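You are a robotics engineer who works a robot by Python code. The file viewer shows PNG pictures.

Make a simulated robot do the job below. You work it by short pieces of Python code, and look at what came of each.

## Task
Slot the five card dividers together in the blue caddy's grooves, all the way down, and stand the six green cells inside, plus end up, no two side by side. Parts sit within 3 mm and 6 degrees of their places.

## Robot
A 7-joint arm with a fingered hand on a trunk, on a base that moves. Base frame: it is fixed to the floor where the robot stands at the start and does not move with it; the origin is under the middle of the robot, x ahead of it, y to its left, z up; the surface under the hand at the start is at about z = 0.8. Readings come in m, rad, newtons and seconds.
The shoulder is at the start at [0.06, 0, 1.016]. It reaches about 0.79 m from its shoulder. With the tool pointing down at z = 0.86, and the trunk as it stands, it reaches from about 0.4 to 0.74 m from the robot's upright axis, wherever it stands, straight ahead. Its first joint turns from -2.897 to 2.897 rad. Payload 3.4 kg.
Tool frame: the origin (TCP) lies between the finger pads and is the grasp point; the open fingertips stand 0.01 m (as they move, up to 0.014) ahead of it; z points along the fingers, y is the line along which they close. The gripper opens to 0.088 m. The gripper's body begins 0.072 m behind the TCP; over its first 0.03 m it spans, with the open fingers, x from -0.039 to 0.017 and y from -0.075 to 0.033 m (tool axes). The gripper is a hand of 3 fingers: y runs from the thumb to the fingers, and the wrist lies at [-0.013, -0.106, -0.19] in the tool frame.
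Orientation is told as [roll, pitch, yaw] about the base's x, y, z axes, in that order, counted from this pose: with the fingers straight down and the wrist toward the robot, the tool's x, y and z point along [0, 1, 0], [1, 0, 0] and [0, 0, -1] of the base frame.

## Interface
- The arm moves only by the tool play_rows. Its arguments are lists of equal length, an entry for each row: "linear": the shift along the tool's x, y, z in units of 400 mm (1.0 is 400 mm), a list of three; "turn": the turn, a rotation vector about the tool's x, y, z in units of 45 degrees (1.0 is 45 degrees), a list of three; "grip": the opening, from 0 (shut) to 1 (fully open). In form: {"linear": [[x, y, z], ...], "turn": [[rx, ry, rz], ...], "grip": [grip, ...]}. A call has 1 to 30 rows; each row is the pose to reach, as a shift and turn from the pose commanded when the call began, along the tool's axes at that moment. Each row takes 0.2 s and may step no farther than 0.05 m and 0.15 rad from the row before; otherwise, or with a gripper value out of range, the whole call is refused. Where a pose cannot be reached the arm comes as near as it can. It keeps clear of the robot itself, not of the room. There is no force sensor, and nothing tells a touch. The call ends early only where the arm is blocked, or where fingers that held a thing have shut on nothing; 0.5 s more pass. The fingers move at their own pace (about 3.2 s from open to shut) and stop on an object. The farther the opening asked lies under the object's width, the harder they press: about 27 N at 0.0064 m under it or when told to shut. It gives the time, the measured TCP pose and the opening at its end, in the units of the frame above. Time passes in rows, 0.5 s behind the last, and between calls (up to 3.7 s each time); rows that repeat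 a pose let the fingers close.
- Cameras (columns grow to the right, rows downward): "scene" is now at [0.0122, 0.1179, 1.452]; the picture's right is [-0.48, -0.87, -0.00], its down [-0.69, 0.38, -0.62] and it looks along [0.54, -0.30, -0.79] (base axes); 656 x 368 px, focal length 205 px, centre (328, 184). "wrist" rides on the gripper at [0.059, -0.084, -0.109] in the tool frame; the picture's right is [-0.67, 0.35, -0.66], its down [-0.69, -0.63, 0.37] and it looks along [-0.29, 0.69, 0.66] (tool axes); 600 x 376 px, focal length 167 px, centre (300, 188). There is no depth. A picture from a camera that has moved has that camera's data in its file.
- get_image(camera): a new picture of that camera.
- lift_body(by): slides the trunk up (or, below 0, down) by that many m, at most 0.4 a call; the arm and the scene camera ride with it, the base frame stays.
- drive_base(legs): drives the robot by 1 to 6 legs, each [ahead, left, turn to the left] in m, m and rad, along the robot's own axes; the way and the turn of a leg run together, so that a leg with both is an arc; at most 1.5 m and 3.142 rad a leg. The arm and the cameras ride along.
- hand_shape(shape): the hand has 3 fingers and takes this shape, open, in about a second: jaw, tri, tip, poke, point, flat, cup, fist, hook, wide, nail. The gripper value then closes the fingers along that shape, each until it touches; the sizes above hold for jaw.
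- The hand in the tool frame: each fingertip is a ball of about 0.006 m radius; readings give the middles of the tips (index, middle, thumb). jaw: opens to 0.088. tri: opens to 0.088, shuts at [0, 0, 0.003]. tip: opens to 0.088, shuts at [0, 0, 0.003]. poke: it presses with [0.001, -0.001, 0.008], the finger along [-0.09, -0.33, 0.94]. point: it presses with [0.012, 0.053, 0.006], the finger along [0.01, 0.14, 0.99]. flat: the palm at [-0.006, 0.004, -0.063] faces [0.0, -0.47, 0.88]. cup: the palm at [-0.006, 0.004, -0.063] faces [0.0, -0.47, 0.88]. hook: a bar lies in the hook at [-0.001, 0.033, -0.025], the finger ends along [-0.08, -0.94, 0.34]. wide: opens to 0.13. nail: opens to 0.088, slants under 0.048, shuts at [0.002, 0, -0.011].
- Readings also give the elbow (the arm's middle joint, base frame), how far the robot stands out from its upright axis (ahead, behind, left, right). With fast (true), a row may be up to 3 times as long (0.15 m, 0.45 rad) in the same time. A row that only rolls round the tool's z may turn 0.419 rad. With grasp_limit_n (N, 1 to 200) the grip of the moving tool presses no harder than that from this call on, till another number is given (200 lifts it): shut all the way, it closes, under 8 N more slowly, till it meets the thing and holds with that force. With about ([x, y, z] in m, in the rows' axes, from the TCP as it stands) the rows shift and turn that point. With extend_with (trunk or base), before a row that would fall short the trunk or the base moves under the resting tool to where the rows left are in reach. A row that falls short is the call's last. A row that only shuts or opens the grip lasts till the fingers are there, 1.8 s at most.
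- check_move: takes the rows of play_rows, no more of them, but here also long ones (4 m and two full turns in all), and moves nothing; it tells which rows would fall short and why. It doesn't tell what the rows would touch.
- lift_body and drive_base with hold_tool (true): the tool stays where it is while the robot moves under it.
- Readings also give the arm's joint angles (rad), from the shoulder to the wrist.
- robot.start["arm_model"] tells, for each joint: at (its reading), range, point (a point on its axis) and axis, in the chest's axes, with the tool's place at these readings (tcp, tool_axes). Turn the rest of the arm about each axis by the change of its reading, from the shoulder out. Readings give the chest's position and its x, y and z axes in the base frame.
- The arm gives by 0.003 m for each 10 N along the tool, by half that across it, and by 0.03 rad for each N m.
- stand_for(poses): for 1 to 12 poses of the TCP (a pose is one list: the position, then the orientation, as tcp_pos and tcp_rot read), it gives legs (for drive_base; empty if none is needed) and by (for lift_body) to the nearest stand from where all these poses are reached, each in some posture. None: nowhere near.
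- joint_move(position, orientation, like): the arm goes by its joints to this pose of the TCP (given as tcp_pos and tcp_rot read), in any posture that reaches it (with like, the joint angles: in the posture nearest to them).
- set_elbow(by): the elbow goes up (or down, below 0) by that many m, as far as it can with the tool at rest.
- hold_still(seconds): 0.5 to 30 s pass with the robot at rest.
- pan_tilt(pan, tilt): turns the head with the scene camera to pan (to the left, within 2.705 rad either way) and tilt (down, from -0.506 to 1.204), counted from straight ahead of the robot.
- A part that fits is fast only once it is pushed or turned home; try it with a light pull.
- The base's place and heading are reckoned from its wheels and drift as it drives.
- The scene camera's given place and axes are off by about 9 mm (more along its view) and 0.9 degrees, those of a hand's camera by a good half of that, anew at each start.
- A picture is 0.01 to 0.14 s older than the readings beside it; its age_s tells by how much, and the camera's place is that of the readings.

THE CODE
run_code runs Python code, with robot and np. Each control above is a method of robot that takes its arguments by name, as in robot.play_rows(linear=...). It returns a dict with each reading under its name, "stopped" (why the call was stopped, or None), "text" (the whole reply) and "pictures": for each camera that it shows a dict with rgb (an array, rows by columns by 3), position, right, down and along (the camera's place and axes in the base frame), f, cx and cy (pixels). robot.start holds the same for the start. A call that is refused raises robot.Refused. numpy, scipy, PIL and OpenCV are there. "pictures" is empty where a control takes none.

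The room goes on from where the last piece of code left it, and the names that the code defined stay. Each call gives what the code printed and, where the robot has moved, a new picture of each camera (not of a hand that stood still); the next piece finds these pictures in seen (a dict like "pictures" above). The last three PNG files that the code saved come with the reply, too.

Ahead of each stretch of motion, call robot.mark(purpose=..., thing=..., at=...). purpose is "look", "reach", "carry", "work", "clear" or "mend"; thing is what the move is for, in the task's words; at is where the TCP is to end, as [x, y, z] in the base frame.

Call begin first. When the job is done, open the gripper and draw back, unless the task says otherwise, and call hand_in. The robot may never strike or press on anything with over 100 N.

Request:
begin()

```text
The code runs in /workdir/runs/start0.
time_s: 0.0
tcp_pos: [0.4327, -0.255, 1.1225]
tcp_rot: [0.002, 0.0, -0.001]
width: 0.0875
shape: jaw
fingertips: [[0.0047, 0.0489, 0.0023], [-0.0084, 0.0499, 0.003], [0.0006, -0.0501, 0.0016]]
joint angles: [0.614, 0.129, -0.199, 1.428, 0.522, 1.159, -0.913]
elbow: [0.1117, -0.0465, 1.2713]
trunk travel left (down, up): [-0.489, 0.101]
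robot x, y, heading: [0.0018, 0.0008, -0.002]
stands out: [0.494, 0.245, 0.238, 0.317]
chest position: [-0.0, 0.0001, 1.0172]
chest axes: [[1.0, 0.0, 0.0002], [0.0, 1.0, -0.0001], [-0.0002, 0.0001, 1.0]]
head pan, tilt: [-0.506, 0.908]
at 0 s; pictures: scene, wrist
```

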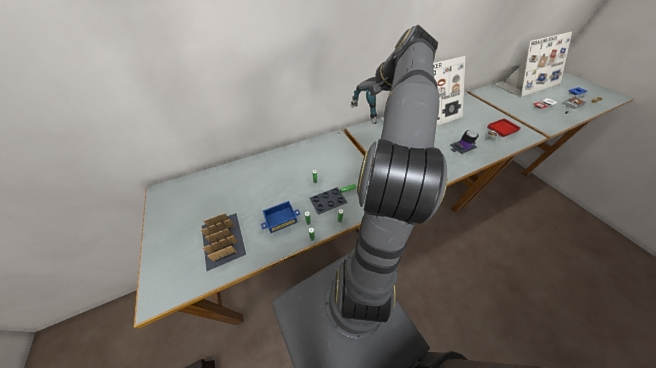

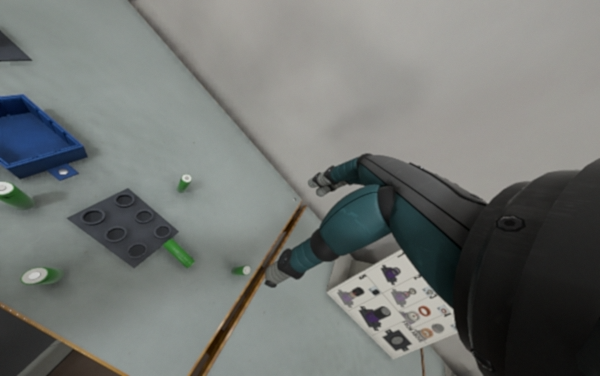

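```python
import numpy as np, cv2
from PIL import Image
print(robot.start.keys())
for k,v in robot.start.items():
    if k not in('pictures',): print(k, v)
P=robot.start['pictures']
for c in P:
    print(c,{k:v for k,v in P[c].items() if k!='rgb'})
def crop(p,box,s,name):
    im=Image.fromarray(p['rgb']).crop(box)
    im=im.resize((im.width*s,im.height*s),Image.BICUBIC); im.save(name)
crop(P['scene'],(180,150,380,280),6,'a.png')
crop(P['wrist'],(0,20,300,330),4,'b.png')
```

```text
dict_keys(['stopped', 'text', 'time_s', 'tcp_pos', 'tcp_rot', 'width', 'shape', 'fingertips', 'joint angles', 'elbow', 'trunk travel left (down, up)', 'robot x, y, heading', 'stands out', 'chest position', 'chest axes', 'head pan, tilt', 'pictures', 'arm_model'])
stopped None
text time_s: 0.0
tcp_pos: [0.4327, -0.255, 1.1225]
tcp_rot: [0.002, 0.0, -0.001]
width: 0.0875
shape: jaw
fingertips: [[0.0047, 0.0489, 0.0023], [-0.0084, 0.0499, 0.003], [0.0006, -0.0501, 0.0016]]
joint angles: [0.614, 0.129, -0.199, 1.428, 0.522, 1.159, -0.913]
elbow: [0.1117, -0.0465, 1.2713]
trunk travel left (down, up): [-0.489, 0.101]
robot x, y, heading: [0.0018, 0.0008, -0.002]
stands out: [0.494, 0.245, 0.238, 0.317]
chest position: [-0.0, 0.0001, 1.0172]
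chest axes: [[1.0, 0.0, 0.0002], [0.0, 1.0, -0.0001], [-0.0002, 0.0001, 1.0]]
head pan, tilt: [-0.506, 0.908]
time_s 0.0
tcp_pos [0.4327, -0.255, 1.1225]
tcp_rot [0.002, 0.0, -0.001]
width 0.0875
shape jaw
fingertips [[0.0047, 0.0489, 0.0023], [-0.0084, 0.0499, 0.003], [0.0006, -0.0501, 0.0016]]
joint angles [0.614, 0.129, -0.199, 1.428, 0.522, 1.159, -0.913]
elbow [0.1117, -0.0465, 1.2713]
trunk travel left (down, up) [-0.489, 0.101]
robot x, y, heading [0.0018, 0.0008, -0.002]
stands out [0.494, 0.245, 0.238, 0.317]
chest position [-0.0, 0.0001, 1.0172]
chest axes [[1.0, 0.0, 0.0002], [0.0, 1.0, -0.0001], [-0.0002, 0.0001, 1.0]]
head pan, tilt [-0.506, 0.908]
arm_model {'at': [0.61383, 0.12846, -0.19897, 1.4275, 0.5215, 1.15855, -0.91263], 'range': [[-2.86234, 2.86234], [-1.46608, 2.05949], [-2.56563, 2.56563], [0.03491, 2.56563], [-2.86234, 2.86234], [-2.00713, 2.00713], [-3.00197, 3.00197]], 'point': [[0.0602, -0.0001, -0.1555], [0.0602, -0.0001, -0.0019], [0.0684, -0.0058, 0.0755], [0.1109, -0.044, 0.252], [0.1796, -0.115, 0.2879], [0.3251, -0.2681, 0.2915], [0.3672, -0.2681, 0.2356]], 'axis': [[-0.0002, 0.0001, -1.0], [0.5761, 0.8174, -0.0001], [0.1049, -0.0738, 0.9917], [0.7249, 0.6884, -0.0254], [0.6888, -0.7247, 0.0172], [0.6318, 0.6118, 0.4759], [0.6016, 0.0, -0.7988]], 'slides': [False, False, False, False, False, False, False], 'tcp': [0.4309, -0.2554, 0.1017], 'tool_axes': [[-0.0001, 1.0, -0.0001], [1.0, 0.0001, -0.0002], [-0.0002, -0.0001, -1.0]]}
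scene {'position': array([0.0122, 0.1179, 1.452 ]), 'right': array([-4.848e-01, -8.746e-01, -1.000e-04]), 'down': array([-0.689 ,  0.382 , -0.6159]), 'along': array([ 0.5387, -0.2986, -0.7878]), 'f': 204.6, 'cx': 328.0, 'cy': 184.0, 'age_s': 0.05}
wrist {'position': array([ 0.3462, -0.1958,  1.2319]), 'right': array([ 0.3485, -0.6689,  0.6566]), 'down': array([-0.6295, -0.686 , -0.3648]), 'along': array([ 0.6944, -0.2861, -0.6602]), 'f': 166.7, 'cx': 300.0, 'cy': 188.0, 'age_s': 0.024}
at 0 s; pictures: a.png, b.png
```

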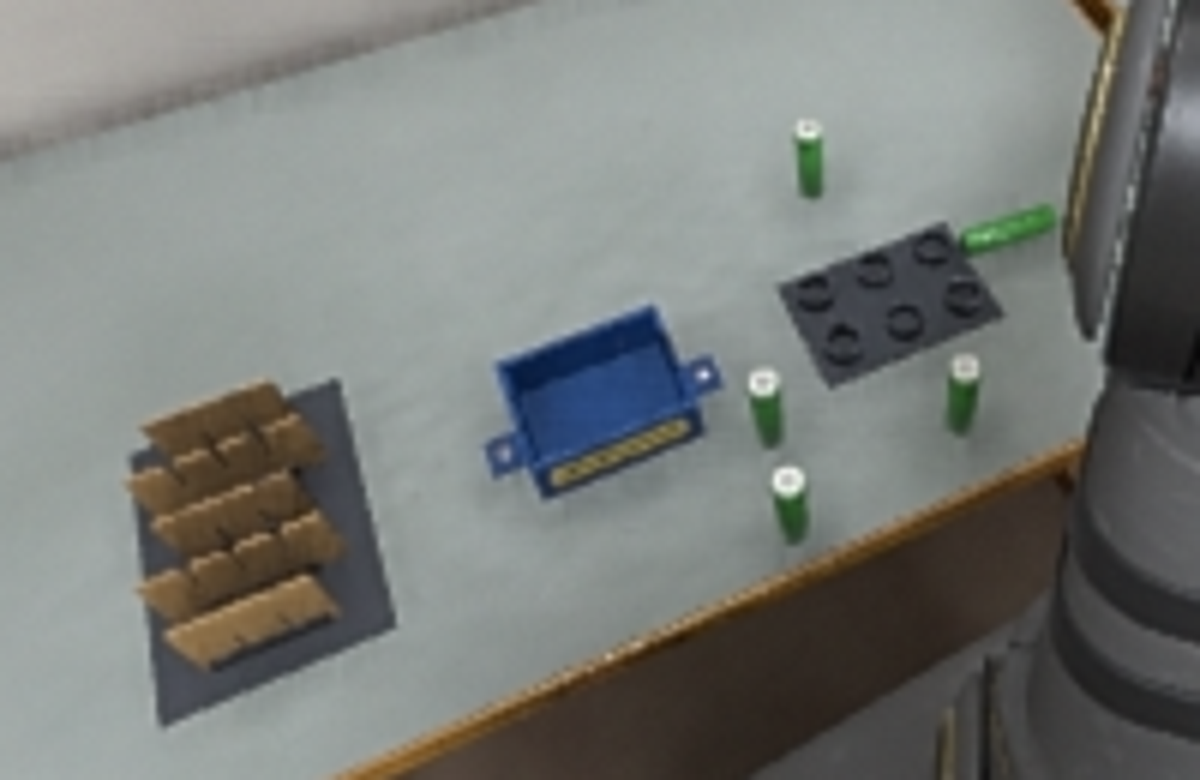

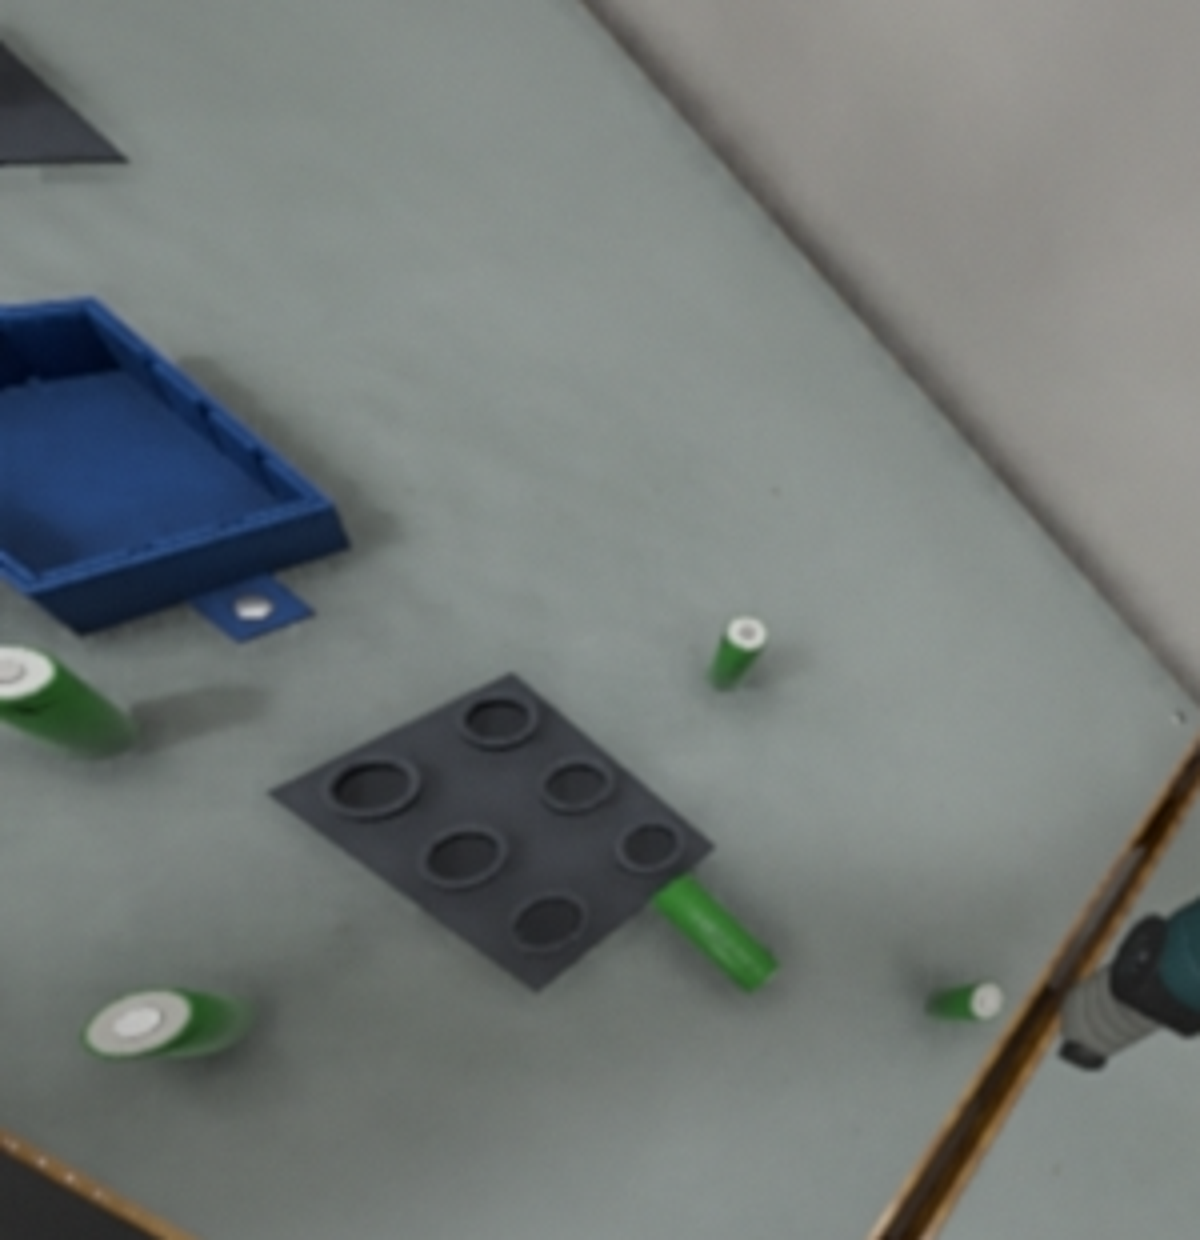

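```python
from scipy.spatial.transform import Rotation as Rot
def ray(p,u,v):
    d=np.array(p['along'])+np.array(p['right'])*(u-p['cx'])/p['f']+np.array(p['down'])*(v-p['cy'])/p['f']
    return np.array(p['position']),d/np.linalg.norm(d)
def onz(p,u,v,z):
    o,d=ray(p,u,v); return o+d*(z-o[2])/d[2]
def proj(p,X):
    X=np.atleast_2d(X)-np.array(p['position'])
    z=X@np.array(p['along'])
    return np.stack([p['cx']+p['f']*(X@np.array(p['right']))/z,p['cy']+p['f']*(X@np.array(p['down']))/z],-1)
def tri(obs):
    A=np.zeros((3,3));b=np.zeros(3)
    for p,u,v in obs:
        o,d=ray(p,u,v);M=np.eye(3)-np.outer(d,d);A+=M;b+=M@o
    X=np.linalg.solve(A,b)
    return X,[np.round(proj(p,X)[0]-[u,v],2) for p,u,v in obs]
np.set_printoptions(precision=4,suppress=True,linewidth=160)
S=P['scene'];W=P['wrist']
s=lambda x,y:(S,180+x/6,150+y/6)
w=lambda x,y:(W,x/4,20+y/4)
for n,a,b in [('tray1',(779,287),(512,672)),('tray2',(945,222),(716,847)),('tray3',(1004,316),(537,994)),('tray4',(834,386),(268,793)),('screw',(704,374),(254,607)),('celltop',(808,128),(746,633)),('celltop2',(965,366),(139,1022)),('cadcorner',(654,306),(331,502)),('cadcorner2',(497,361),(93,297)),('mat',(339,378),(130,161))]:
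    print(n,tri([s(*a),w(*b)]), onz(*s(*a),0.8),onz(*w(*b),0.8))
for n,a in [('mat',(130,455)),('mat',(161,727)),('mat',(397,626)),('edge',(340,775)),('edge',(1080,440)),('screwL',(505,454)),('c1',(770,440)),('c2',(794,536)),('c3',(960,428)),('c4',(811,192)),('ly',(965,243)),('ly',(1052,216))]:
    print(n,onz(*s(*a),0.8))
print(onz(*w(940,1003),0.8))
```

```text
tray1 (array([ 0.4683, -0.0485,  0.7448]), [array([0.06, 0.02]), array([ 0.01, -0.08])]) [ 0.4329 -0.0355  0.8   ] [ 0.4543 -0.0653  0.8   ]
tray2 (array([ 0.461 , -0.1843,  0.7382]), [array([1.2 , 0.42]), array([ 0.08, -2.35])]) [ 0.4263 -0.1551  0.8   ] [ 0.443 -0.189  0.8  ]
tray3 (array([ 0.3651, -0.1753,  0.7498]), [array([1.69, 0.38]), array([-0.01, -3.76])]) [ 0.3444 -0.1497  0.8   ] [ 0.3589 -0.182   0.8   ]
tray4 (array([ 0.3737, -0.0436,  0.7565]), [array([0.21, 0.09]), array([ 0.11, -0.49])]) [ 0.3518 -0.033   0.8   ] [ 0.3706 -0.0581  0.8   ]
screw (array([0.4253, 0.027 , 0.755 ]), [array([-0.25, -0.17]), array([-0.22,  0.65])]) [0.3975 0.0323 0.8   ] [0.4187 0.0067 0.8   ]
celltop (array([ 0.5426, -0.1124,  0.8021]), [array([0.19, 0.13]), array([ 0.09, -0.37])]) [ 0.5453 -0.1128  0.8   ] [ 0.5427 -0.1125  0.8   ]
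celltop2 (array([ 0.3088, -0.1031,  0.8272]), [array([1.31, 0.36]), array([ 0.65, -3.92])]) [ 0.3253 -0.1095  0.8   ] [ 0.3028 -0.1006  0.8   ]
cadcorner (array([0.469 , 0.0397, 0.7881]), [array([-0.49, -0.4 ]), array([-0.49,  1.26])]) [0.4582 0.0401 0.8   ] [0.4678 0.035  0.8   ]
cadcorner2 (array([0.4746, 0.1415, 0.7968]), [array([-0.87, -0.8 ]), array([-1.12,  2.37])]) [0.4674 0.1396 0.8   ] [0.4775 0.1425 0.8   ]
mat (array([0.5464, 0.238 , 0.7518]), [array([-1.17, -1.23]), array([-1.55,  2.94])]) [0.5024 0.2272 0.8   ] [0.5322 0.1996 0.8   ]
mat [0.5097 0.3459 0.8   ]
mat [0.3427 0.3551 0.8   ]
mat [0.3356 0.237  0.8   ]
edge [0.276  0.2815 0.8   ]
edge [ 0.2499 -0.1425  0.8   ]
screwL [0.4046 0.1551 0.8   ]
c1 [0.338  0.0164 0.8   ]
c2 [0.2783 0.0302 0.8   ]
c3 [ 0.2907 -0.085   0.8   ]
c4 [ 0.4925 -0.0885  0.8   ]
ly [ 0.405  -0.1577  0.8   ]
ly [ 0.3959 -0.2202  0.8   ]
[ 0.443  -0.3398  0.8   ]
at 0 s; pictures: none, as the robot has not moved
```

```python
AM=robot.start['arm_model']
q_at=np.array(AM['at']);rng=np.array(AM['range']);pts=np.array(AM['point']);axs=np.array(AM['axis']);axs/=np.linalg.norm(axs,axis=1)[:,None]
R0=np.array([[0,1,0],[1,0,0],[0,0,-1.]]).T
def Rof(rpy): return Rot.from_euler('xyz',rpy).as_matrix()@R0
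def rpyof(R): return Rot.from_matrix(R@R0.T).as_euler('xyz')
def rodr(a,t):
    K=np.array([[0,-a[2],a[1]],[a[2],0,-a[0]],[-a[1],a[0],0]]);return np.eye(3)+np.sin(t)*K+(1-np.cos(t))*K@K
def fk(q,full=False):
    R=np.eye(3);t=np.zeros(3);J=[]
    for i in range(7):
        J.append((R@pts[i]+t,R@axs[i]))
        Ri=rodr(axs[i],q[i]-q_at[i]);ti=pts[i]-Ri@pts[i]
        t=R@ti+t;R=R@Ri
    p=R@np.array(AM['tcp'])+t;Rt=R@np.array(AM['tool_axes']).T
    return (p,Rt,J) if full else (p,Rt)
a=robot.get_image(camera='scene');b=robot.get_image(camera='scene')
print(a.keys(),a['text'])
A=a['pictures']['scene']['rgb'].astype(float);B=b['pictures']['scene']['rgb'].astype(float)
print(np.std(A-B))
import inspect
print([m for m in dir(robot) if not m.startswith('_')])
poses=[[0.43,0.09,0.79,0,0,0],[0.43,0.09,0.79,0,0,1.57],[0.40,0.31,0.79,0,0,0],[0.53,0.31,0.79,0,0,0],[0.30,0.02,0.81,0,0,0],[0.31,-0.1,0.81,0,0,0],[0.46,-0.36,0.81,0,0,-0.5],[0.54,-0.11,0.81,0,0,0]]
print(robot.stand_for(poses=poses)['text'])
print(robot.stand_for(poses=poses[:4])['text'])
print(robot.stand_for(poses=[[0.43,0.09,0.79,0,0,-1.57]])['text'])
```

```text
dict_keys(['stopped', 'text', 'taken', 'pictures']) taken
1.082506512491372
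['Refused', 'start']
legs: [[0.0, 0.075, 0.0]]
by: -0.2
legs: []
by: 0.0
legs: []
by: 0.0
at 0 s; pictures: scene, wrist
```

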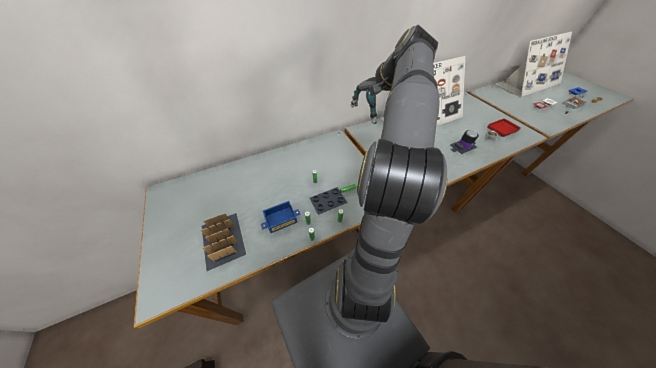

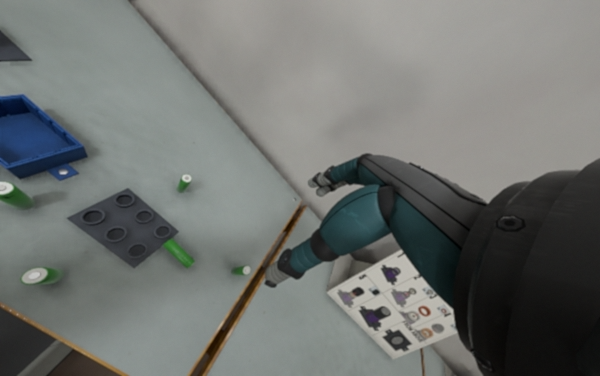

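```python
import pickle
from scipy.spatial.transform import Slerp
from scipy.interpolate import PchipInterpolator
ST={'p':np.array(robot.start['tcp_pos']),'R':Rof([0,0,0]),'g':1.0}
LOG=[]
def snap(r=None,n=4,tag=''):
    ims=[robot.get_image(camera='wrist')['pictures']['wrist'] for _ in range(n)]
    w=dict(ims[-1]);w['avg']=np.mean([i['rgb'].astype(np.float32) for i in ims],0)
    sc=robot.get_image(camera='scene')['pictures']['scene']
    e={'w':w,'s':sc,'r':{k:v for k,v in r.items() if k!='pictures'},'cp':ST['p'].copy(),'cR':ST['R'].copy(),'tag':tag}
    LOG.append(e);pickle.dump(e,open('log%03d.pkl'%(len(LOG)-1),'wb'));return len(LOG)-1
def torows(seq):
    p0,Rr=ST['p'],ST['R']
    return dict(linear=[(Rr.T@(p-p0)/0.4).tolist() for p,R,g in seq],turn=[(Rot.from_matrix(Rr.T@R).as_rotvec()/(np.pi/4)).tolist() for p,R,g in seq],grip=[float(np.clip(g,0,1)) for p,R,g in seq])
def asR(r):
    r=np.asarray(r,float);return r if r.shape==(3,3) else Rof(r)
def plan(wps,v=0.04,wv=0.13,ease=True):
    # wps: (pos, rot, grip[, step]) ; smooth path through them
    ps=[ST['p']];Rs=[ST['R']];gs=[ST['g']];T=[0]
    for wp in wps:
        p=np.array(wp[0],float);R=Rs[-1] if wp[1] is None else asR(wp[1]);g=gs[-1] if wp[2] is None else wp[2]
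        vv=wp[3] if len(wp)>3 else v
        T.append(T[-1]+max(np.linalg.norm(p-ps[-1])/vv,Rot.from_matrix(Rs[-1].T@R).magnitude()/wv,0.3))
        ps.append(p);Rs.append(R);gs.append(g)
    T=np.array(T);f=PchipInterpolator(T,np.array(ps));sl=Slerp(T,Rot.from_matrix(Rs))
    n=max(1,int(np.ceil(T[-1]-1e-6)))
    while True:
        u=np.arange(1,n+1)/n
        if ease and n>=4:
            wts=np.ones(n);wts[0]=wts[-1]=0.55;u=np.cumsum(wts)/wts.sum()
        t=np.clip(u*T[-1],0,T[-1])
        seq=[(f(x),sl(x).as_matrix(),np.interp(x,T,gs)) for x in t]
        al=[(ST['p'],ST['R'],0)]+seq
        if all(np.linalg.norm(a[0]-b[0])<0.049 and Rot.from_matrix(a[1].T@b[1]).magnitude()<0.148 for a,b in zip(al,al[1:])):return seq
        n+=1
def play(seq,tag='',**kw):
    r=robot.play_rows(**torows(seq),**kw)
    ST['p'],ST['R'],ST['g']=np.array(seq[-1][0]),seq[-1][1],seq[-1][2]
    i=snap(r,tag=tag)
    dp=np.array(r['tcp_pos'])-ST['p'];dr=Rot.from_matrix(Rof(r['tcp_rot'])@ST['R'].T).as_rotvec()
    print('#%d'%i,tag,'rows',len(seq),'t',r['time_s'],'pos',r['tcp_pos'],'rot',r['tcp_rot'],'w',r['width'],'| err mm',np.round(dp*1e3,1),'mrad',np.round(dr*1e3,1),'stopped',r['stopped'])
    print('   q',r['joint angles'],'tips',r['fingertips'],'chest',r['chest position'],r['robot x, y, heading'])
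    if r['stopped'] or np.linalg.norm(dp)>0.006: print(r['text'])
    return r
def go(wps,tag='',v=0.04,wv=0.13,**kw): return play(plan(wps,v,wv),tag,**kw)
def chk(wps):
    seq=[(np.array(p,float),asR(R),g) for p,R,g in wps]
    return robot.check_move(**torows(seq))['text']
snap(robot.start,tag='start')
print(chk([([0.45,-0.08,0.98],[0,0,0],1),([0.45,0.05,0.9],[0,0,0],.5),([0.42,0.3,0.87],[0,0,0],.3),([0.42,0.3,0.79],[0,0,0],.3),([0.42,0.3,0.87],[0,0,0],.3),([0.42,0.09,0.87],[0,0,0],.3),([0.41,0.09,0.78],[0,0,0],.3)]))
for yw in (1.57,-1.57):
  print(yw,chk([([0.45,0.05,0.9],[0,0,0],.5),([0.38,0.3,0.87],[0,0,0],.3),([0.38,0.3,0.79],[0,0,0],.3),([0.42,0.3,0.87],[0,0,0],.3),([0.43,0.09,0.87],[0,0,yw],.3),([0.43,0.09,0.78],[0,0,yw],.3),([0.43,0.09,0.88],[0,0,yw],.3),([0.3,0.02,0.88],[0,0,yw],.3),([0.3,0.02,0.8],[0,0,yw],.3),([0.31,-0.1,0.8],[0,0,yw],.3)]))
```

```text
every row is in reach
fingertips at the last pose, as now bent (base frame): [[0.457, 0.095, 0.776], [0.458, 0.081, 0.775], [0.358, 0.09, 0.777]]
1.57 every row is in reach
fingertips at the last pose, as now bent (base frame): [[0.303, -0.051, 0.796], [0.317, -0.05, 0.795], [0.308, -0.15, 0.798]]
-1.57 every row is in reach
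fingertips at the last pose, as now bent (base frame): [[0.313, -0.149, 0.797], [0.299, -0.15, 0.796], [0.308, -0.05, 0.797]]
at 0 s; pictures: scene, wrist
```

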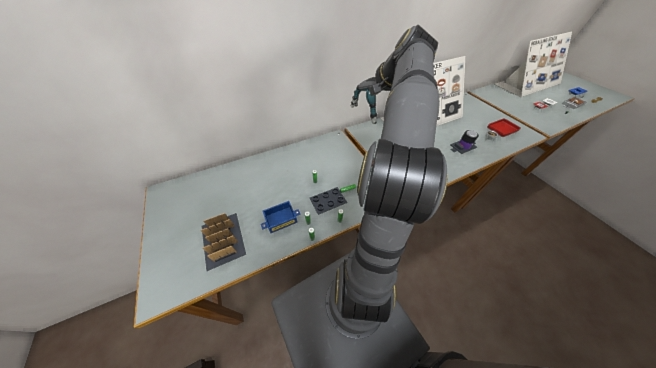

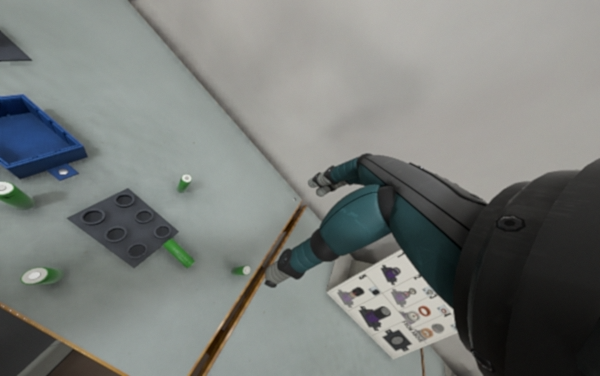

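```python
robot.mark(purpose='reach',thing='first long card divider',at=[0.48,0.30,0.80])
r=go([([0.44,-0.06,0.93],[0,0,0],0.7)],'way1')
def show(i,box=None,s=3,name='a.png',cam='w',gamma=1.0):
    p=LOG[i][cam];a=p.get('avg',p['rgb']).astype(np.float32)
    if box is None: box=(0,0,a.shape[1],a.shape[0])
    a=a[box[1]:box[3],box[0]:box[2]]
    a=cv2.resize(a,None,fx=s,fy=s,interpolation=cv2.INTER_CUBIC)
    a=255*(np.clip(a,0,255)/255)**gamma
    Image.fromarray(a.astype(np.uint8)).save(name)
show(-1,(0,0,400,376),3)
```

```text
#1 way1 rows 7 t 3.0 pos [0.4369, -0.0623, 0.9291] rot [0.002, 0.0, -0.001] w 0.0596 | err mm [-3.1 -2.3 -0.9] mrad [ 2. -0. -1.] stopped None
   q [0.34, -0.079, 0.07, 2.302, 0.531, 0.332, -0.723] tips [[0.0051, 0.0375, 0.0022], [-0.0095, 0.0372, 0.0029], [-0.0002, -0.0366, 0.0023]] chest [-0.0, 0.0002, 1.0172] [0.0018, 0.0008, -0.002]
at 3 s; pictures: scene, wrist, a.png
```

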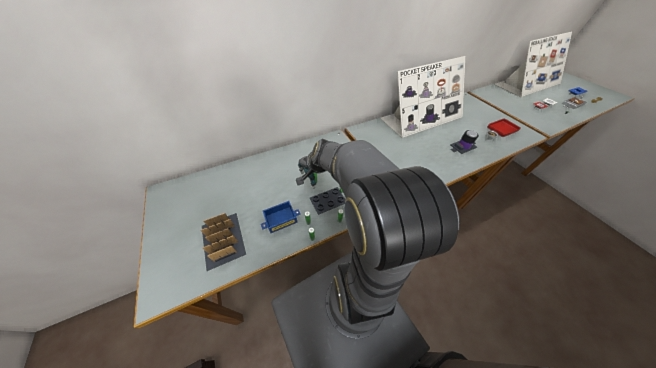

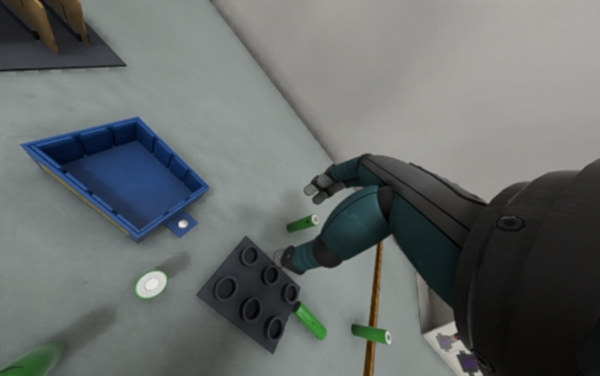

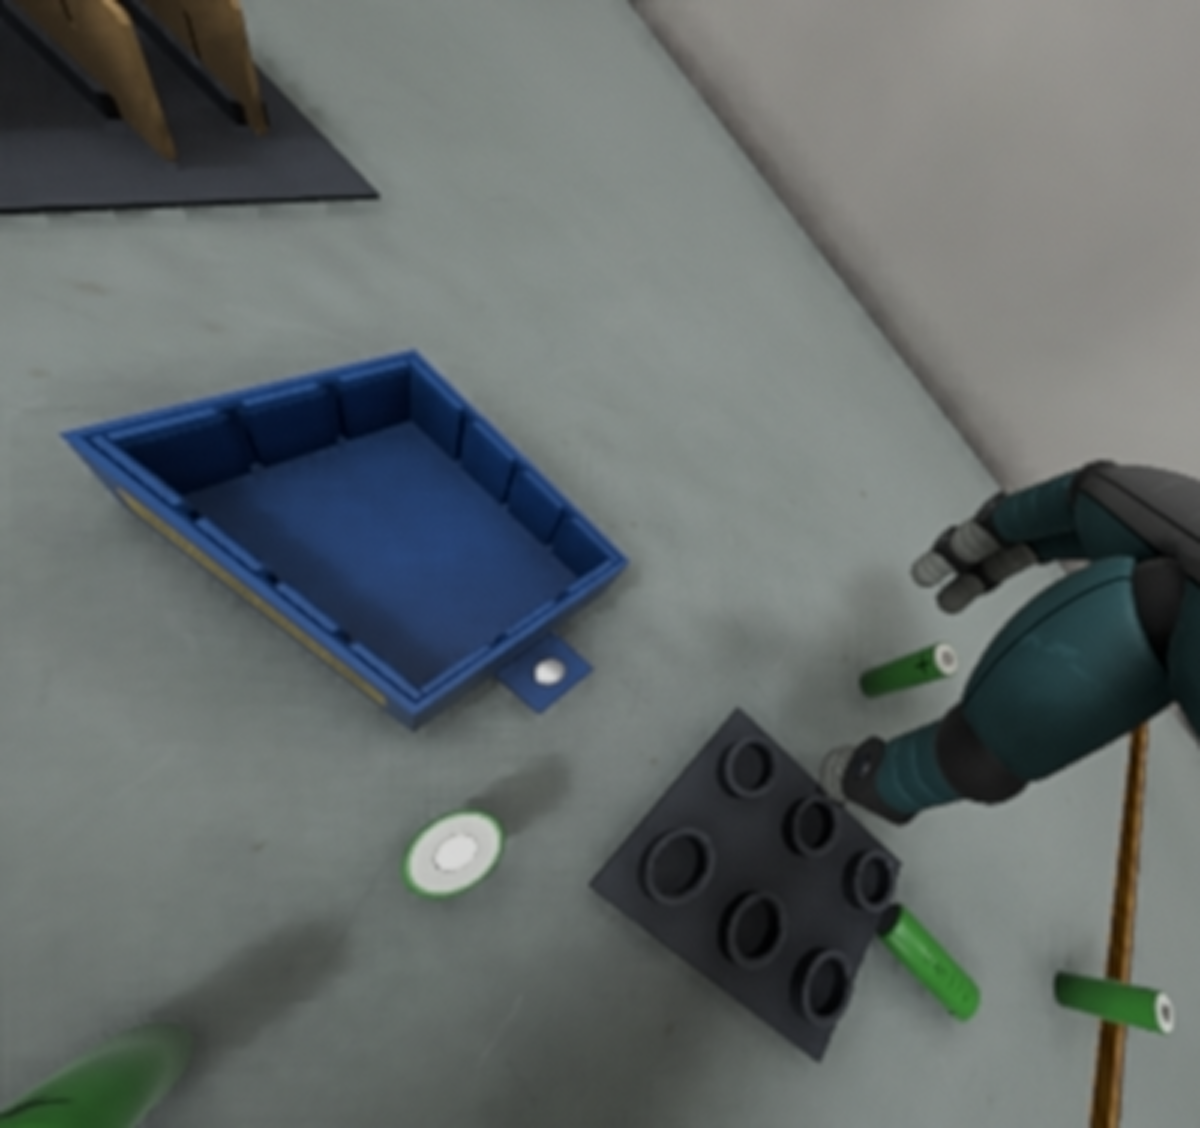

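```python
r=go([([0.44,0.06,0.86],[0,0,0],0.45)],'way2')
show(-1,(0,0,400,376),3,gamma=0.7)
for e in LOG:
    print(e['w']['position'],e['w']['along'],e['w']['right'],fk(e['r']['joint angles'])[0]+e['r']['chest position'],e['r']['tcp_pos'],rpyof(fk(e['r']['joint angles'])[1]))
```

```text
#2 way2 rows 4 t 4.6 pos [0.4407, 0.061, 0.86] rot [0.002, 0.002, -0.001] w 0.0376 | err mm [0.7 1.  0. ] mrad [ 2.  2. -1.] stopped None
   q [-0.302, 0.103, -0.133, 2.379, -1.304, 0.094, 1.447] tips [[0.0059, 0.0245, 0.0033], [-0.0097, 0.0256, 0.0044], [-0.0001, -0.0253, 0.0026]] chest [-0.0, 0.0003, 1.0172] [0.0018, 0.0008, -0.002]
[ 0.3462 -0.1958  1.2319] [ 0.6944 -0.2861 -0.6602] [ 0.3485 -0.6689  0.6566] [ 0.4309 -0.2552  1.1185] [0.4327, -0.255, 1.1225] [0.001  0.0009 0.0004]
[ 0.3518 -0.0035  1.0397] [ 0.6936 -0.2852 -0.6614] [ 0.3498 -0.6693  0.6556] [ 0.4374 -0.0618  0.9263] [0.4369, -0.0623, 0.9291] [-0.0013 -0.0006  0.0013]
[0.3555 0.1183 0.9696] [ 0.693  -0.2868 -0.6613] [ 0.3485 -0.6698  0.6556] [0.4398 0.0603 0.8564] [0.4407, 0.061, 0.86] [-0.0002  0.0024  0.    ]
at 5 s; pictures: scene, wrist, a.png
```

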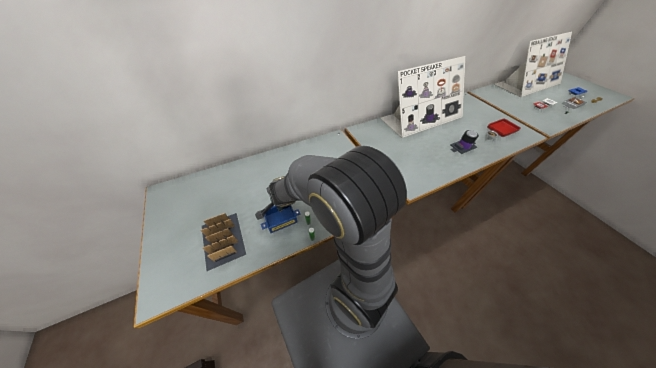

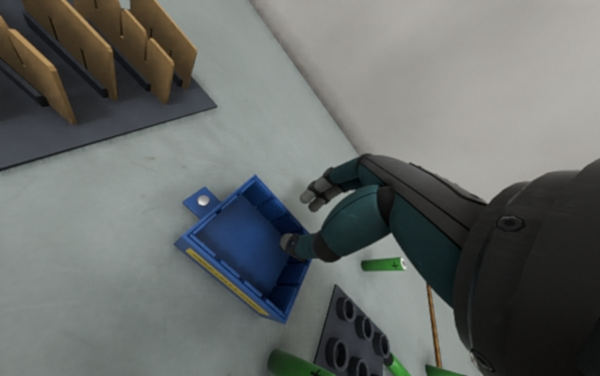

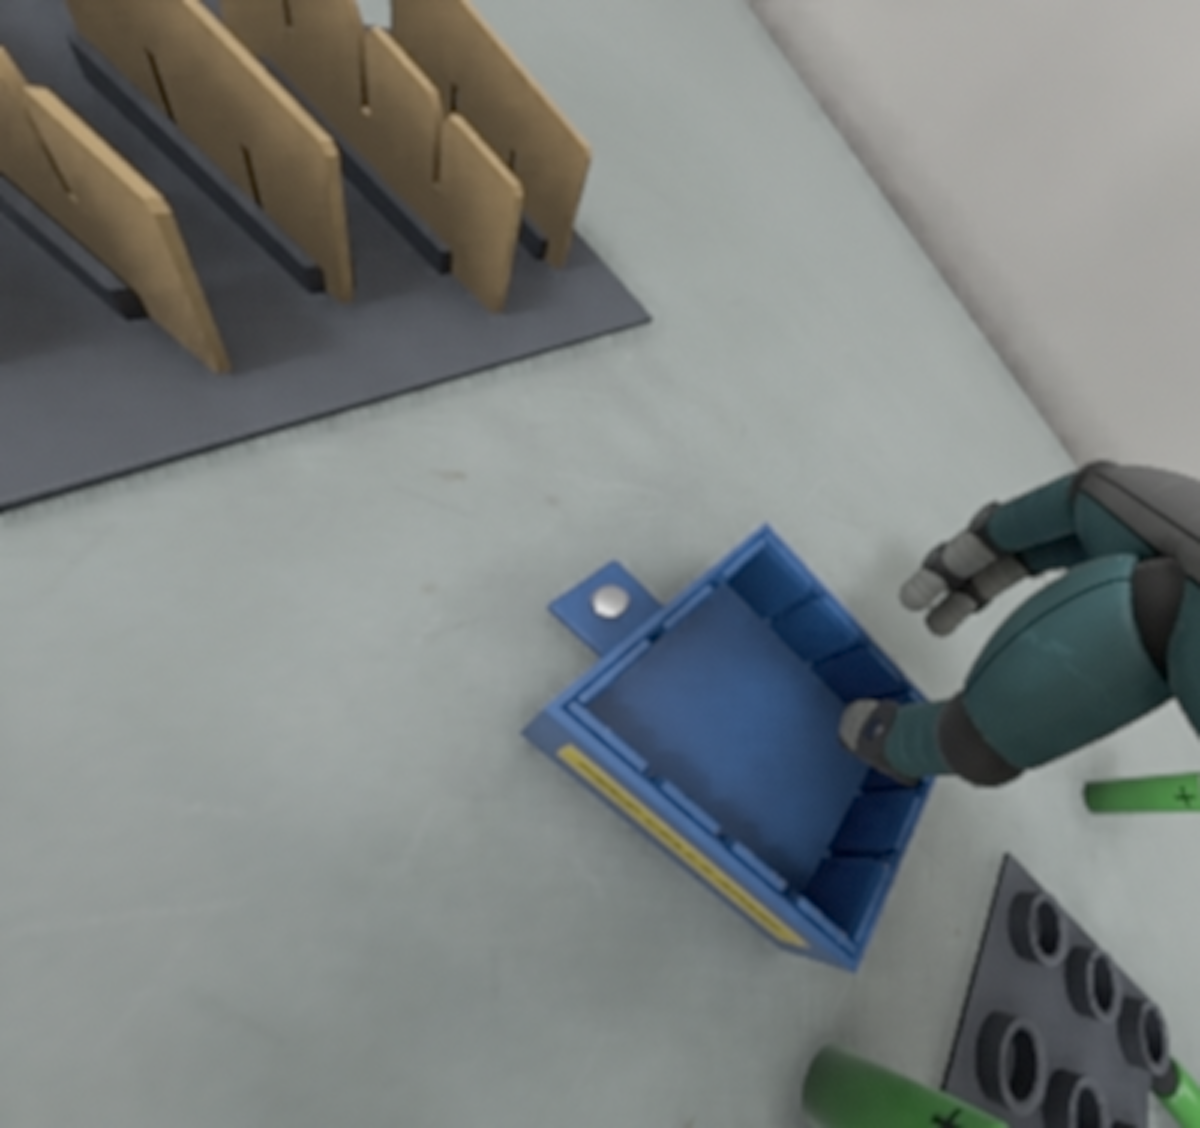

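```python
print(r['pictures'].keys())
for k in r['pictures']: print(k,r['pictures'][k]['position'],r['pictures'][k]['along'])
for i in range(3):
    p=robot.get_image(camera='wrist')['pictures']['wrist'];print(p['position'],p['along'],p['age_s'])
print(seen['wrist']['position'],seen['wrist']['along'])
from scipy.optimize import least_squares
def ik(p,R,q0,chest):
    def f(q):
        a,b=fk(q);return np.r_[(a+chest-p)*10,Rot.from_matrix(b@R.T).as_rotvec()*2,(q-q0)*0.002,q[2]*0.01]
    s=least_squares(f,np.clip(q0,rng[:,0]+1e-3,rng[:,1]-1e-3),bounds=(rng[:,0],rng[:,1]));return s.x,np.linalg.norm(s.fun[:6])
for dz in (0,-0.15,-0.25):
    print('dz',dz)
    for p,yw in [([.43,.09,.79],0),([.43,.09,.86],0),([.43,.09,.79],1.57),([.43,.09,.79],-1.57),([.38,.3,.79],0),([.53,.3,.79],0),([.3,.02,.81],1.57),([.31,-.1,.81],0),([.46,-.36,.81],0)]:
        q,e=ik(np.array(p),Rof([0,0,yw]),np.array([0,0.3,0,2,0,0.7,0]),np.array([0,0,1.0172+dz]))
        print(p,yw,np.round(q,2),round(e,3))
```

```text
dict_keys([])
[0.3555 0.1183 0.9696] [ 0.693  -0.2868 -0.6613] 0.023
[0.3555 0.1183 0.9696] [ 0.693  -0.2868 -0.6613] 0.023
[0.3555 0.1183 0.9696] [ 0.693  -0.2868 -0.6613] 0.023
[0.3555 0.1183 0.9696] [ 0.693  -0.2868 -0.6613]
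dz 0
[0.43, 0.09, 0.79] 0 [-0.31  0.33 -0.03  2.39  0.68 -0.26 -0.42] 0.0
[0.43, 0.09, 0.86] 0 [-0.29  0.08 -0.    2.39 -1.32  0.18  1.55] 0.0
[0.43, 0.09, 0.79] 1.57 [ 0.09  0.59  0.05  1.93  0.86  0.87 -2.27] 0.0
[0.43, 0.09, 0.79] -1.57 [-0.53  0.66 -0.04  1.81 -0.61  1.1   2.47] 0.0
[0.38, 0.3, 0.79] 0 [-0.94  0.53 -0.01  2.04 -1.3   0.52  2.09] 0.0
[0.53, 0.3, 0.79] 0 [-0.71  0.82 -0.05  1.5  -0.91  0.45  1.44] 0.0
[0.3, 0.02, 0.81] 1.57 [ 0.34  0.24  0.01  2.43  0.81  0.9  -2.55] 0.0
[0.31, -0.1, 0.81] 0 [ 0.24  0.13 -0.45  2.57  1.47  0.47 -2.06] 0.345
[0.46, -0.36, 0.81] 0 [ 0.93  0.81  0.03  1.44  0.86  0.64 -1.55] 0.0
dz -0.15
[0.43, 0.09, 0.79] 0 [-0.26 -0.13  0.02  2.31 -0.47  0.38  0.67] 0.0
[0.43, 0.09, 0.86] 0 [-0.26 -0.24  0.02  2.17 -0.29  0.61  0.47] 0.0
[0.43, 0.09, 0.79] 1.57 [ 0.06  0.25  0.02  1.85  0.71  1.17 -1.94] 0.0
[0.43, 0.09, 0.79] -1.57 [-0.51  0.34 -0.01  1.74 -0.56  1.44  2.25] 0.0
[0.38, 0.3, 0.79] 0 [-0.91  0.17  0.02  1.97 -0.79  0.75  1.45] 0.0
[0.53, 0.3, 0.79] 0 [-0.68  0.55 -0.01  1.43 -0.59  0.72  1.03] 0.0
[0.3, 0.02, 0.81] 1.57 [ 0.29 -0.2  -0.03  2.3   0.62  1.33 -2.14] 0.0
[0.31, -0.1, 0.81] 0 [ 0.48 -0.56 -0.15  2.57  0.47  0.66 -0.93] 0.041
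[0.46, -0.36, 0.81] 0 [ 0.91  0.57  0.01  1.32  0.63  0.92 -1.21] 0.0
dz -0.25
[0.43, 0.09, 0.79] 0 [-0.26 -0.26  0.02  2.09 -0.25  0.7   0.42] 0.0
[0.43, 0.09, 0.86] 0 [-0.26 -0.27  0.02  1.87 -0.2   0.92  0.35] 0.0
[0.43, 0.09, 0.79] 1.57 [ 0.05  0.15  0.01  1.65  0.65  1.41 -1.74] 0.0
[0.43, 0.09, 0.79] -1.57 [-0.5   0.24 -0.    1.53 -0.56  1.69  2.1 ] 0.0
[0.38, 0.3, 0.79] 0 [-0.9   0.06  0.03  1.76 -0.62  0.99  1.19] 0.0
[0.53, 0.3, 0.79] 0 [-0.67  0.48 -0.    1.2  -0.46  0.98  0.83] 0.0
[0.3, 0.02, 0.81] 1.57 [ 0.27 -0.3  -0.04  2.06  0.6   1.6  -1.93] 0.0
[0.31, -0.1, 0.81] 0 [ 0.54 -0.65 -0.08  2.31  0.38  0.97 -0.75] 0.0
[0.46, -0.36, 0.81] 0 [ 0.91  0.54  0.    1.05  0.54  1.17 -1.02] 0.0
at 5 s; pictures: none, as the robot has not moved
```

```python
r=robot.lift_body(by=-0.22,hold_tool=True)
print(r['text'])
snap(r,tag='lowered')
show(-1,(130,100,400,270),5,cam='s',gamma=0.8)
```

```text
time_s: 8.4
tcp_pos: [0.4404, 0.0609, 0.8602]
tcp_rot: [0.002, 0.0, -0.001]
width: 0.0392
shape: jaw
fingertips: [[0.0059, 0.0245, 0.0033], [-0.0091, 0.0261, 0.0029], [0.0001, -0.0257, 0.0029]]
joint angles: [-0.236, -0.264, -0.054, 1.974, -0.169, 0.799, 0.258]
elbow: [0.0253, -0.0104, 1.0555]
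trunk travel left (down, up): [-0.269, 0.321]
robot x, y, heading: [0.0018, 0.0008, -0.002]
stands out: [0.495, 0.245, 0.238, 0.237]
chest position: [-0.001, 0.0, 0.799]
chest axes: [[1.0, 0.0, 0.0003], [0.0, 1.0, -0.0003], [-0.0003, 0.0003, 1.0]]
head pan, tilt: [-0.506, 0.908]
at 8 s; pictures: scene, wrist, a.png
```

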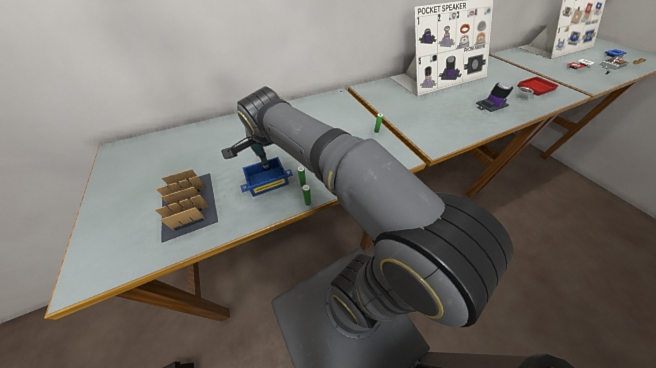

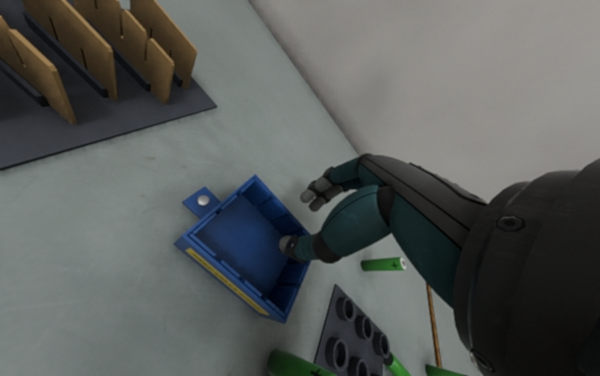

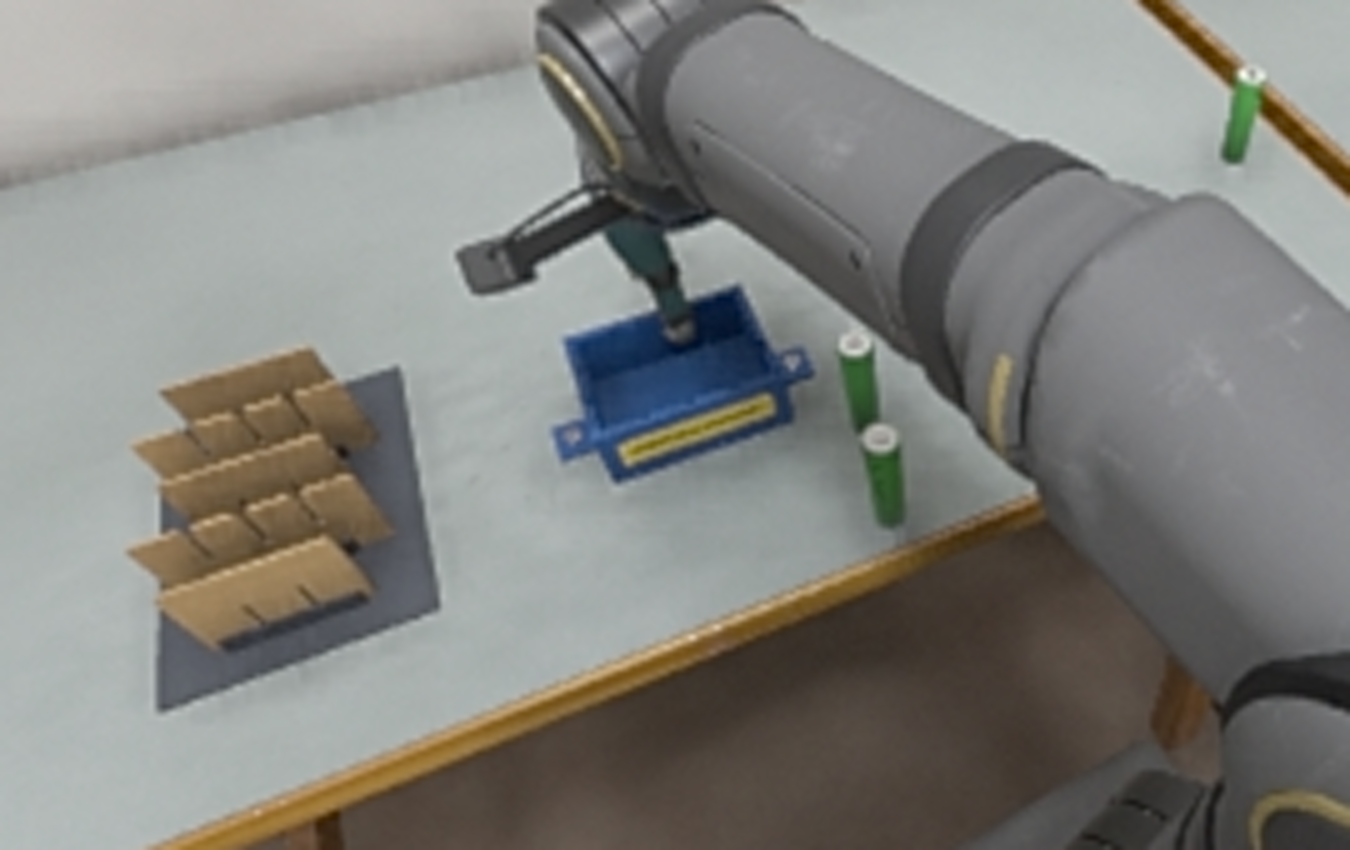

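```python
def o(i,x,y,s=3,x0=0,y0=0,cam='w'): return (LOG[i][cam],x0+x/s,y0+y/s)
for n,ob in [('cadFL',[o(1,415,349),o(2,767,523),o(0,93,297,4,0,20)]),('cadNL',[o(1,62,434),o(2,545,709)]),('cadNR',[o(1,416,712),o(2,856,970),o(0,35,594,4,0,20)]),('cadFR',[o(1,629,562),o(0,331,502,4,0,20)]),
 ('mat',[o(1,379,195),o(2,651,318),o(0,130,161,4,0,20)]),('tray',[o(1,738,707),o(2,1008,853),o(0,512,672,4,0,20)]),
 ('L2bot',[o(1,174,160),o(2,502,310)]),('L2top',[o(2,519,190),o(3,336,379,5,130,100,'s')]),('L1top',[o(2,160,207),o(3,350,473,5,130,100,'s')])]:
    print(n,tri(ob))
def rect(i,O,U,V,nu,nv,res,cam='w'):
    p=LOG[i][cam];a=p.get('avg',p['rgb']).astype(np.float32)
    uu,vv=np.meshgrid(np.arange(nu)*res,np.arange(nv)*res)
    X=np.array(O)+uu[...,None]*np.array(U)+vv[...,None]*np.array(V)
    uv=proj(p,X.reshape(-1,3)).reshape(nv,nu,2).astype(np.float32)-0.5
    return cv2.remap(a,uv[...,0],uv[...,1],cv2.INTER_CUBIC)
ims=[rect(i,[0.382,0.16,0.80],[0,-1,0],[0,0,-1],1400,500,0.0001) for i in (2,3)]
Image.fromarray(np.clip(np.vstack(ims)*1.5,0,255).astype(np.uint8)).save('a.png')
```

```text
cadFL (array([0.463 , 0.1111, 0.8391]), [array([2.28, 0.6 ]), array([ 0.02, -2.05]), array([-2.07,  0.87])])
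cadNL (array([0.3835, 0.1173, 0.8412]), [array([-1.16,  0.54]), array([ 0.78, -0.88])])
cadNR (array([0.3774, 0.0184, 0.8398]), [array([ 2.66, -0.92]), array([ 1.11, -4.28]), array([-5.24,  1.6 ])])
cadFR (array([0.455 , 0.0135, 0.8377]), [array([ 0.74, -1.82]), array([-0.75,  1.28])])
mat (array([0.5311, 0.2007, 0.7988]), [array([2.23, 0.88]), array([-0.7 , -0.97]), array([-1.28,  0.11])])
tray (array([ 0.4491, -0.0676,  0.8052]), [array([ 0.85, -0.49]), array([ 0.27, -2.2 ]), array([-1.85,  1.53])])
L2bot (array([0.4733, 0.2134, 0.8094]), [array([ 0.  , -0.26]), array([-0.11,  0.24])])
L2top (array([0.5296, 0.2628, 0.7893]), [array([-2.6 ,  4.37]), array([-1.37, -1.78])])
L1top (array([0.4281, 0.2567, 0.8099]), [array([-0.01,  0.78]), array([-0.21, -0.12])])
at 8 s; pictures: a.png
```

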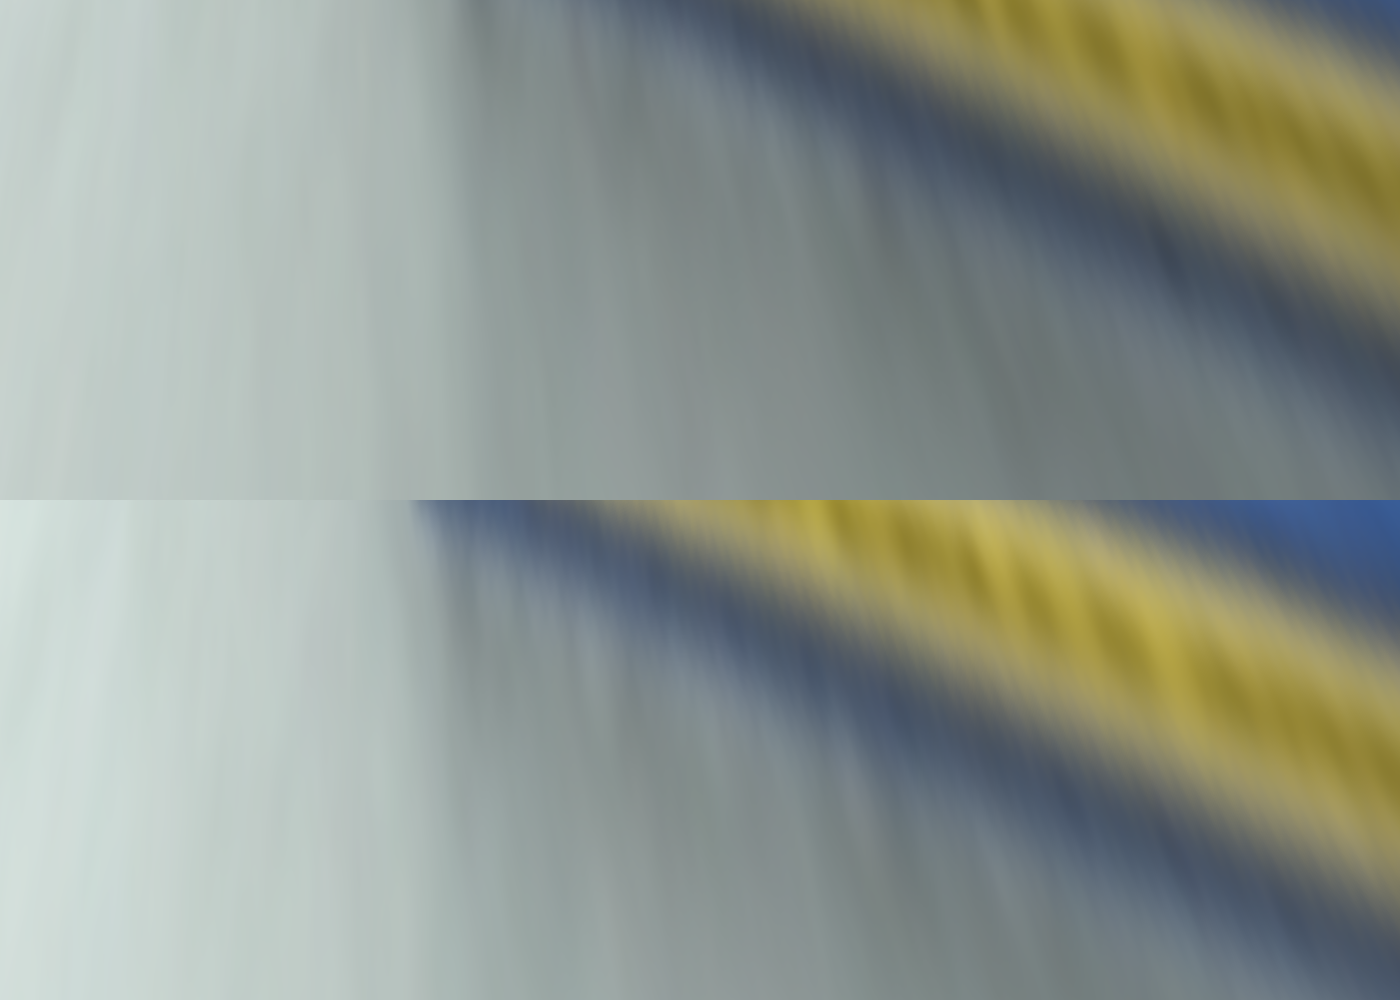

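```python
def tips(i):
    r=LOG[i]['r'];return np.array(r['tcp_pos'])+np.array(r['fingertips'])@Rof(r['tcp_rot']).T
for i in range(4):
    print(i,proj(LOG[i]['s'],tips(i)).round(1).tolist(),proj(LOG[i]['w'],tips(i)).round(1).tolist(),proj(LOG[i]['s'],LOG[i]['w']['position']).round(1),LOG[i]['s']['position'],LOG[i]['s']['along'])
def showl(i,lines,cam,name,s=2):
    p=LOG[i][cam];a=cv2.resize(p['rgb'],None,fx=s,fy=s,interpolation=cv2.INTER_CUBIC).copy()
    for l in lines: cv2.line(a,(int(l[0]*s),int(l[1]*s)),(int(l[2]*s),int(l[3]*s)),(255,0,0),1,cv2.LINE_AA)
    Image.fromarray(a).save(name)
showl(3,[(47,316,655,72)],'s','a.png',3)
showl(1,[(210,0,337,163)],'w','b.png',3)
showl(0,[(130,0,304,205),(190,376,304,205)],'w','c.png',3)
```

```text
0 [[359.0, 98.9], [362.3, 97.8], [380.3, 114.7]] [[309.4, 181.6], [316.8, 189.4], [269.6, 271.5]] [[379.5  85.9]] [0.0122 0.1179 1.452 ] [ 0.5387 -0.2986 -0.7878]
1 [[307.7, 166.3], [311.6, 165.0], [318.8, 180.1]] [[304.7, 188.7], [313.1, 198.5], [276.6, 256.0]] [[306.1 174.1]] [0.0122 0.1181 1.452 ] [ 0.5387 -0.2987 -0.7878]
2 [[278.9, 193.8], [282.9, 192.1], [285.6, 203.4]] [[298.6, 195.2], [308.5, 205.1], [282.1, 241.4]] [[267.6 206. ]] [0.0122 0.1182 1.452 ] [ 0.5387 -0.2988 -0.7877]
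3 [[263.6, 147.0], [268.7, 144.7], [271.8, 157.6]] [[300.5, 195.3], [311.0, 204.0], [283.9, 241.5]] [[240.4 145.9]] [0.0122 0.1181 1.2321] [ 0.5387 -0.2987 -0.7877]
at 8 s; pictures: a.png, b.png, c.png
```

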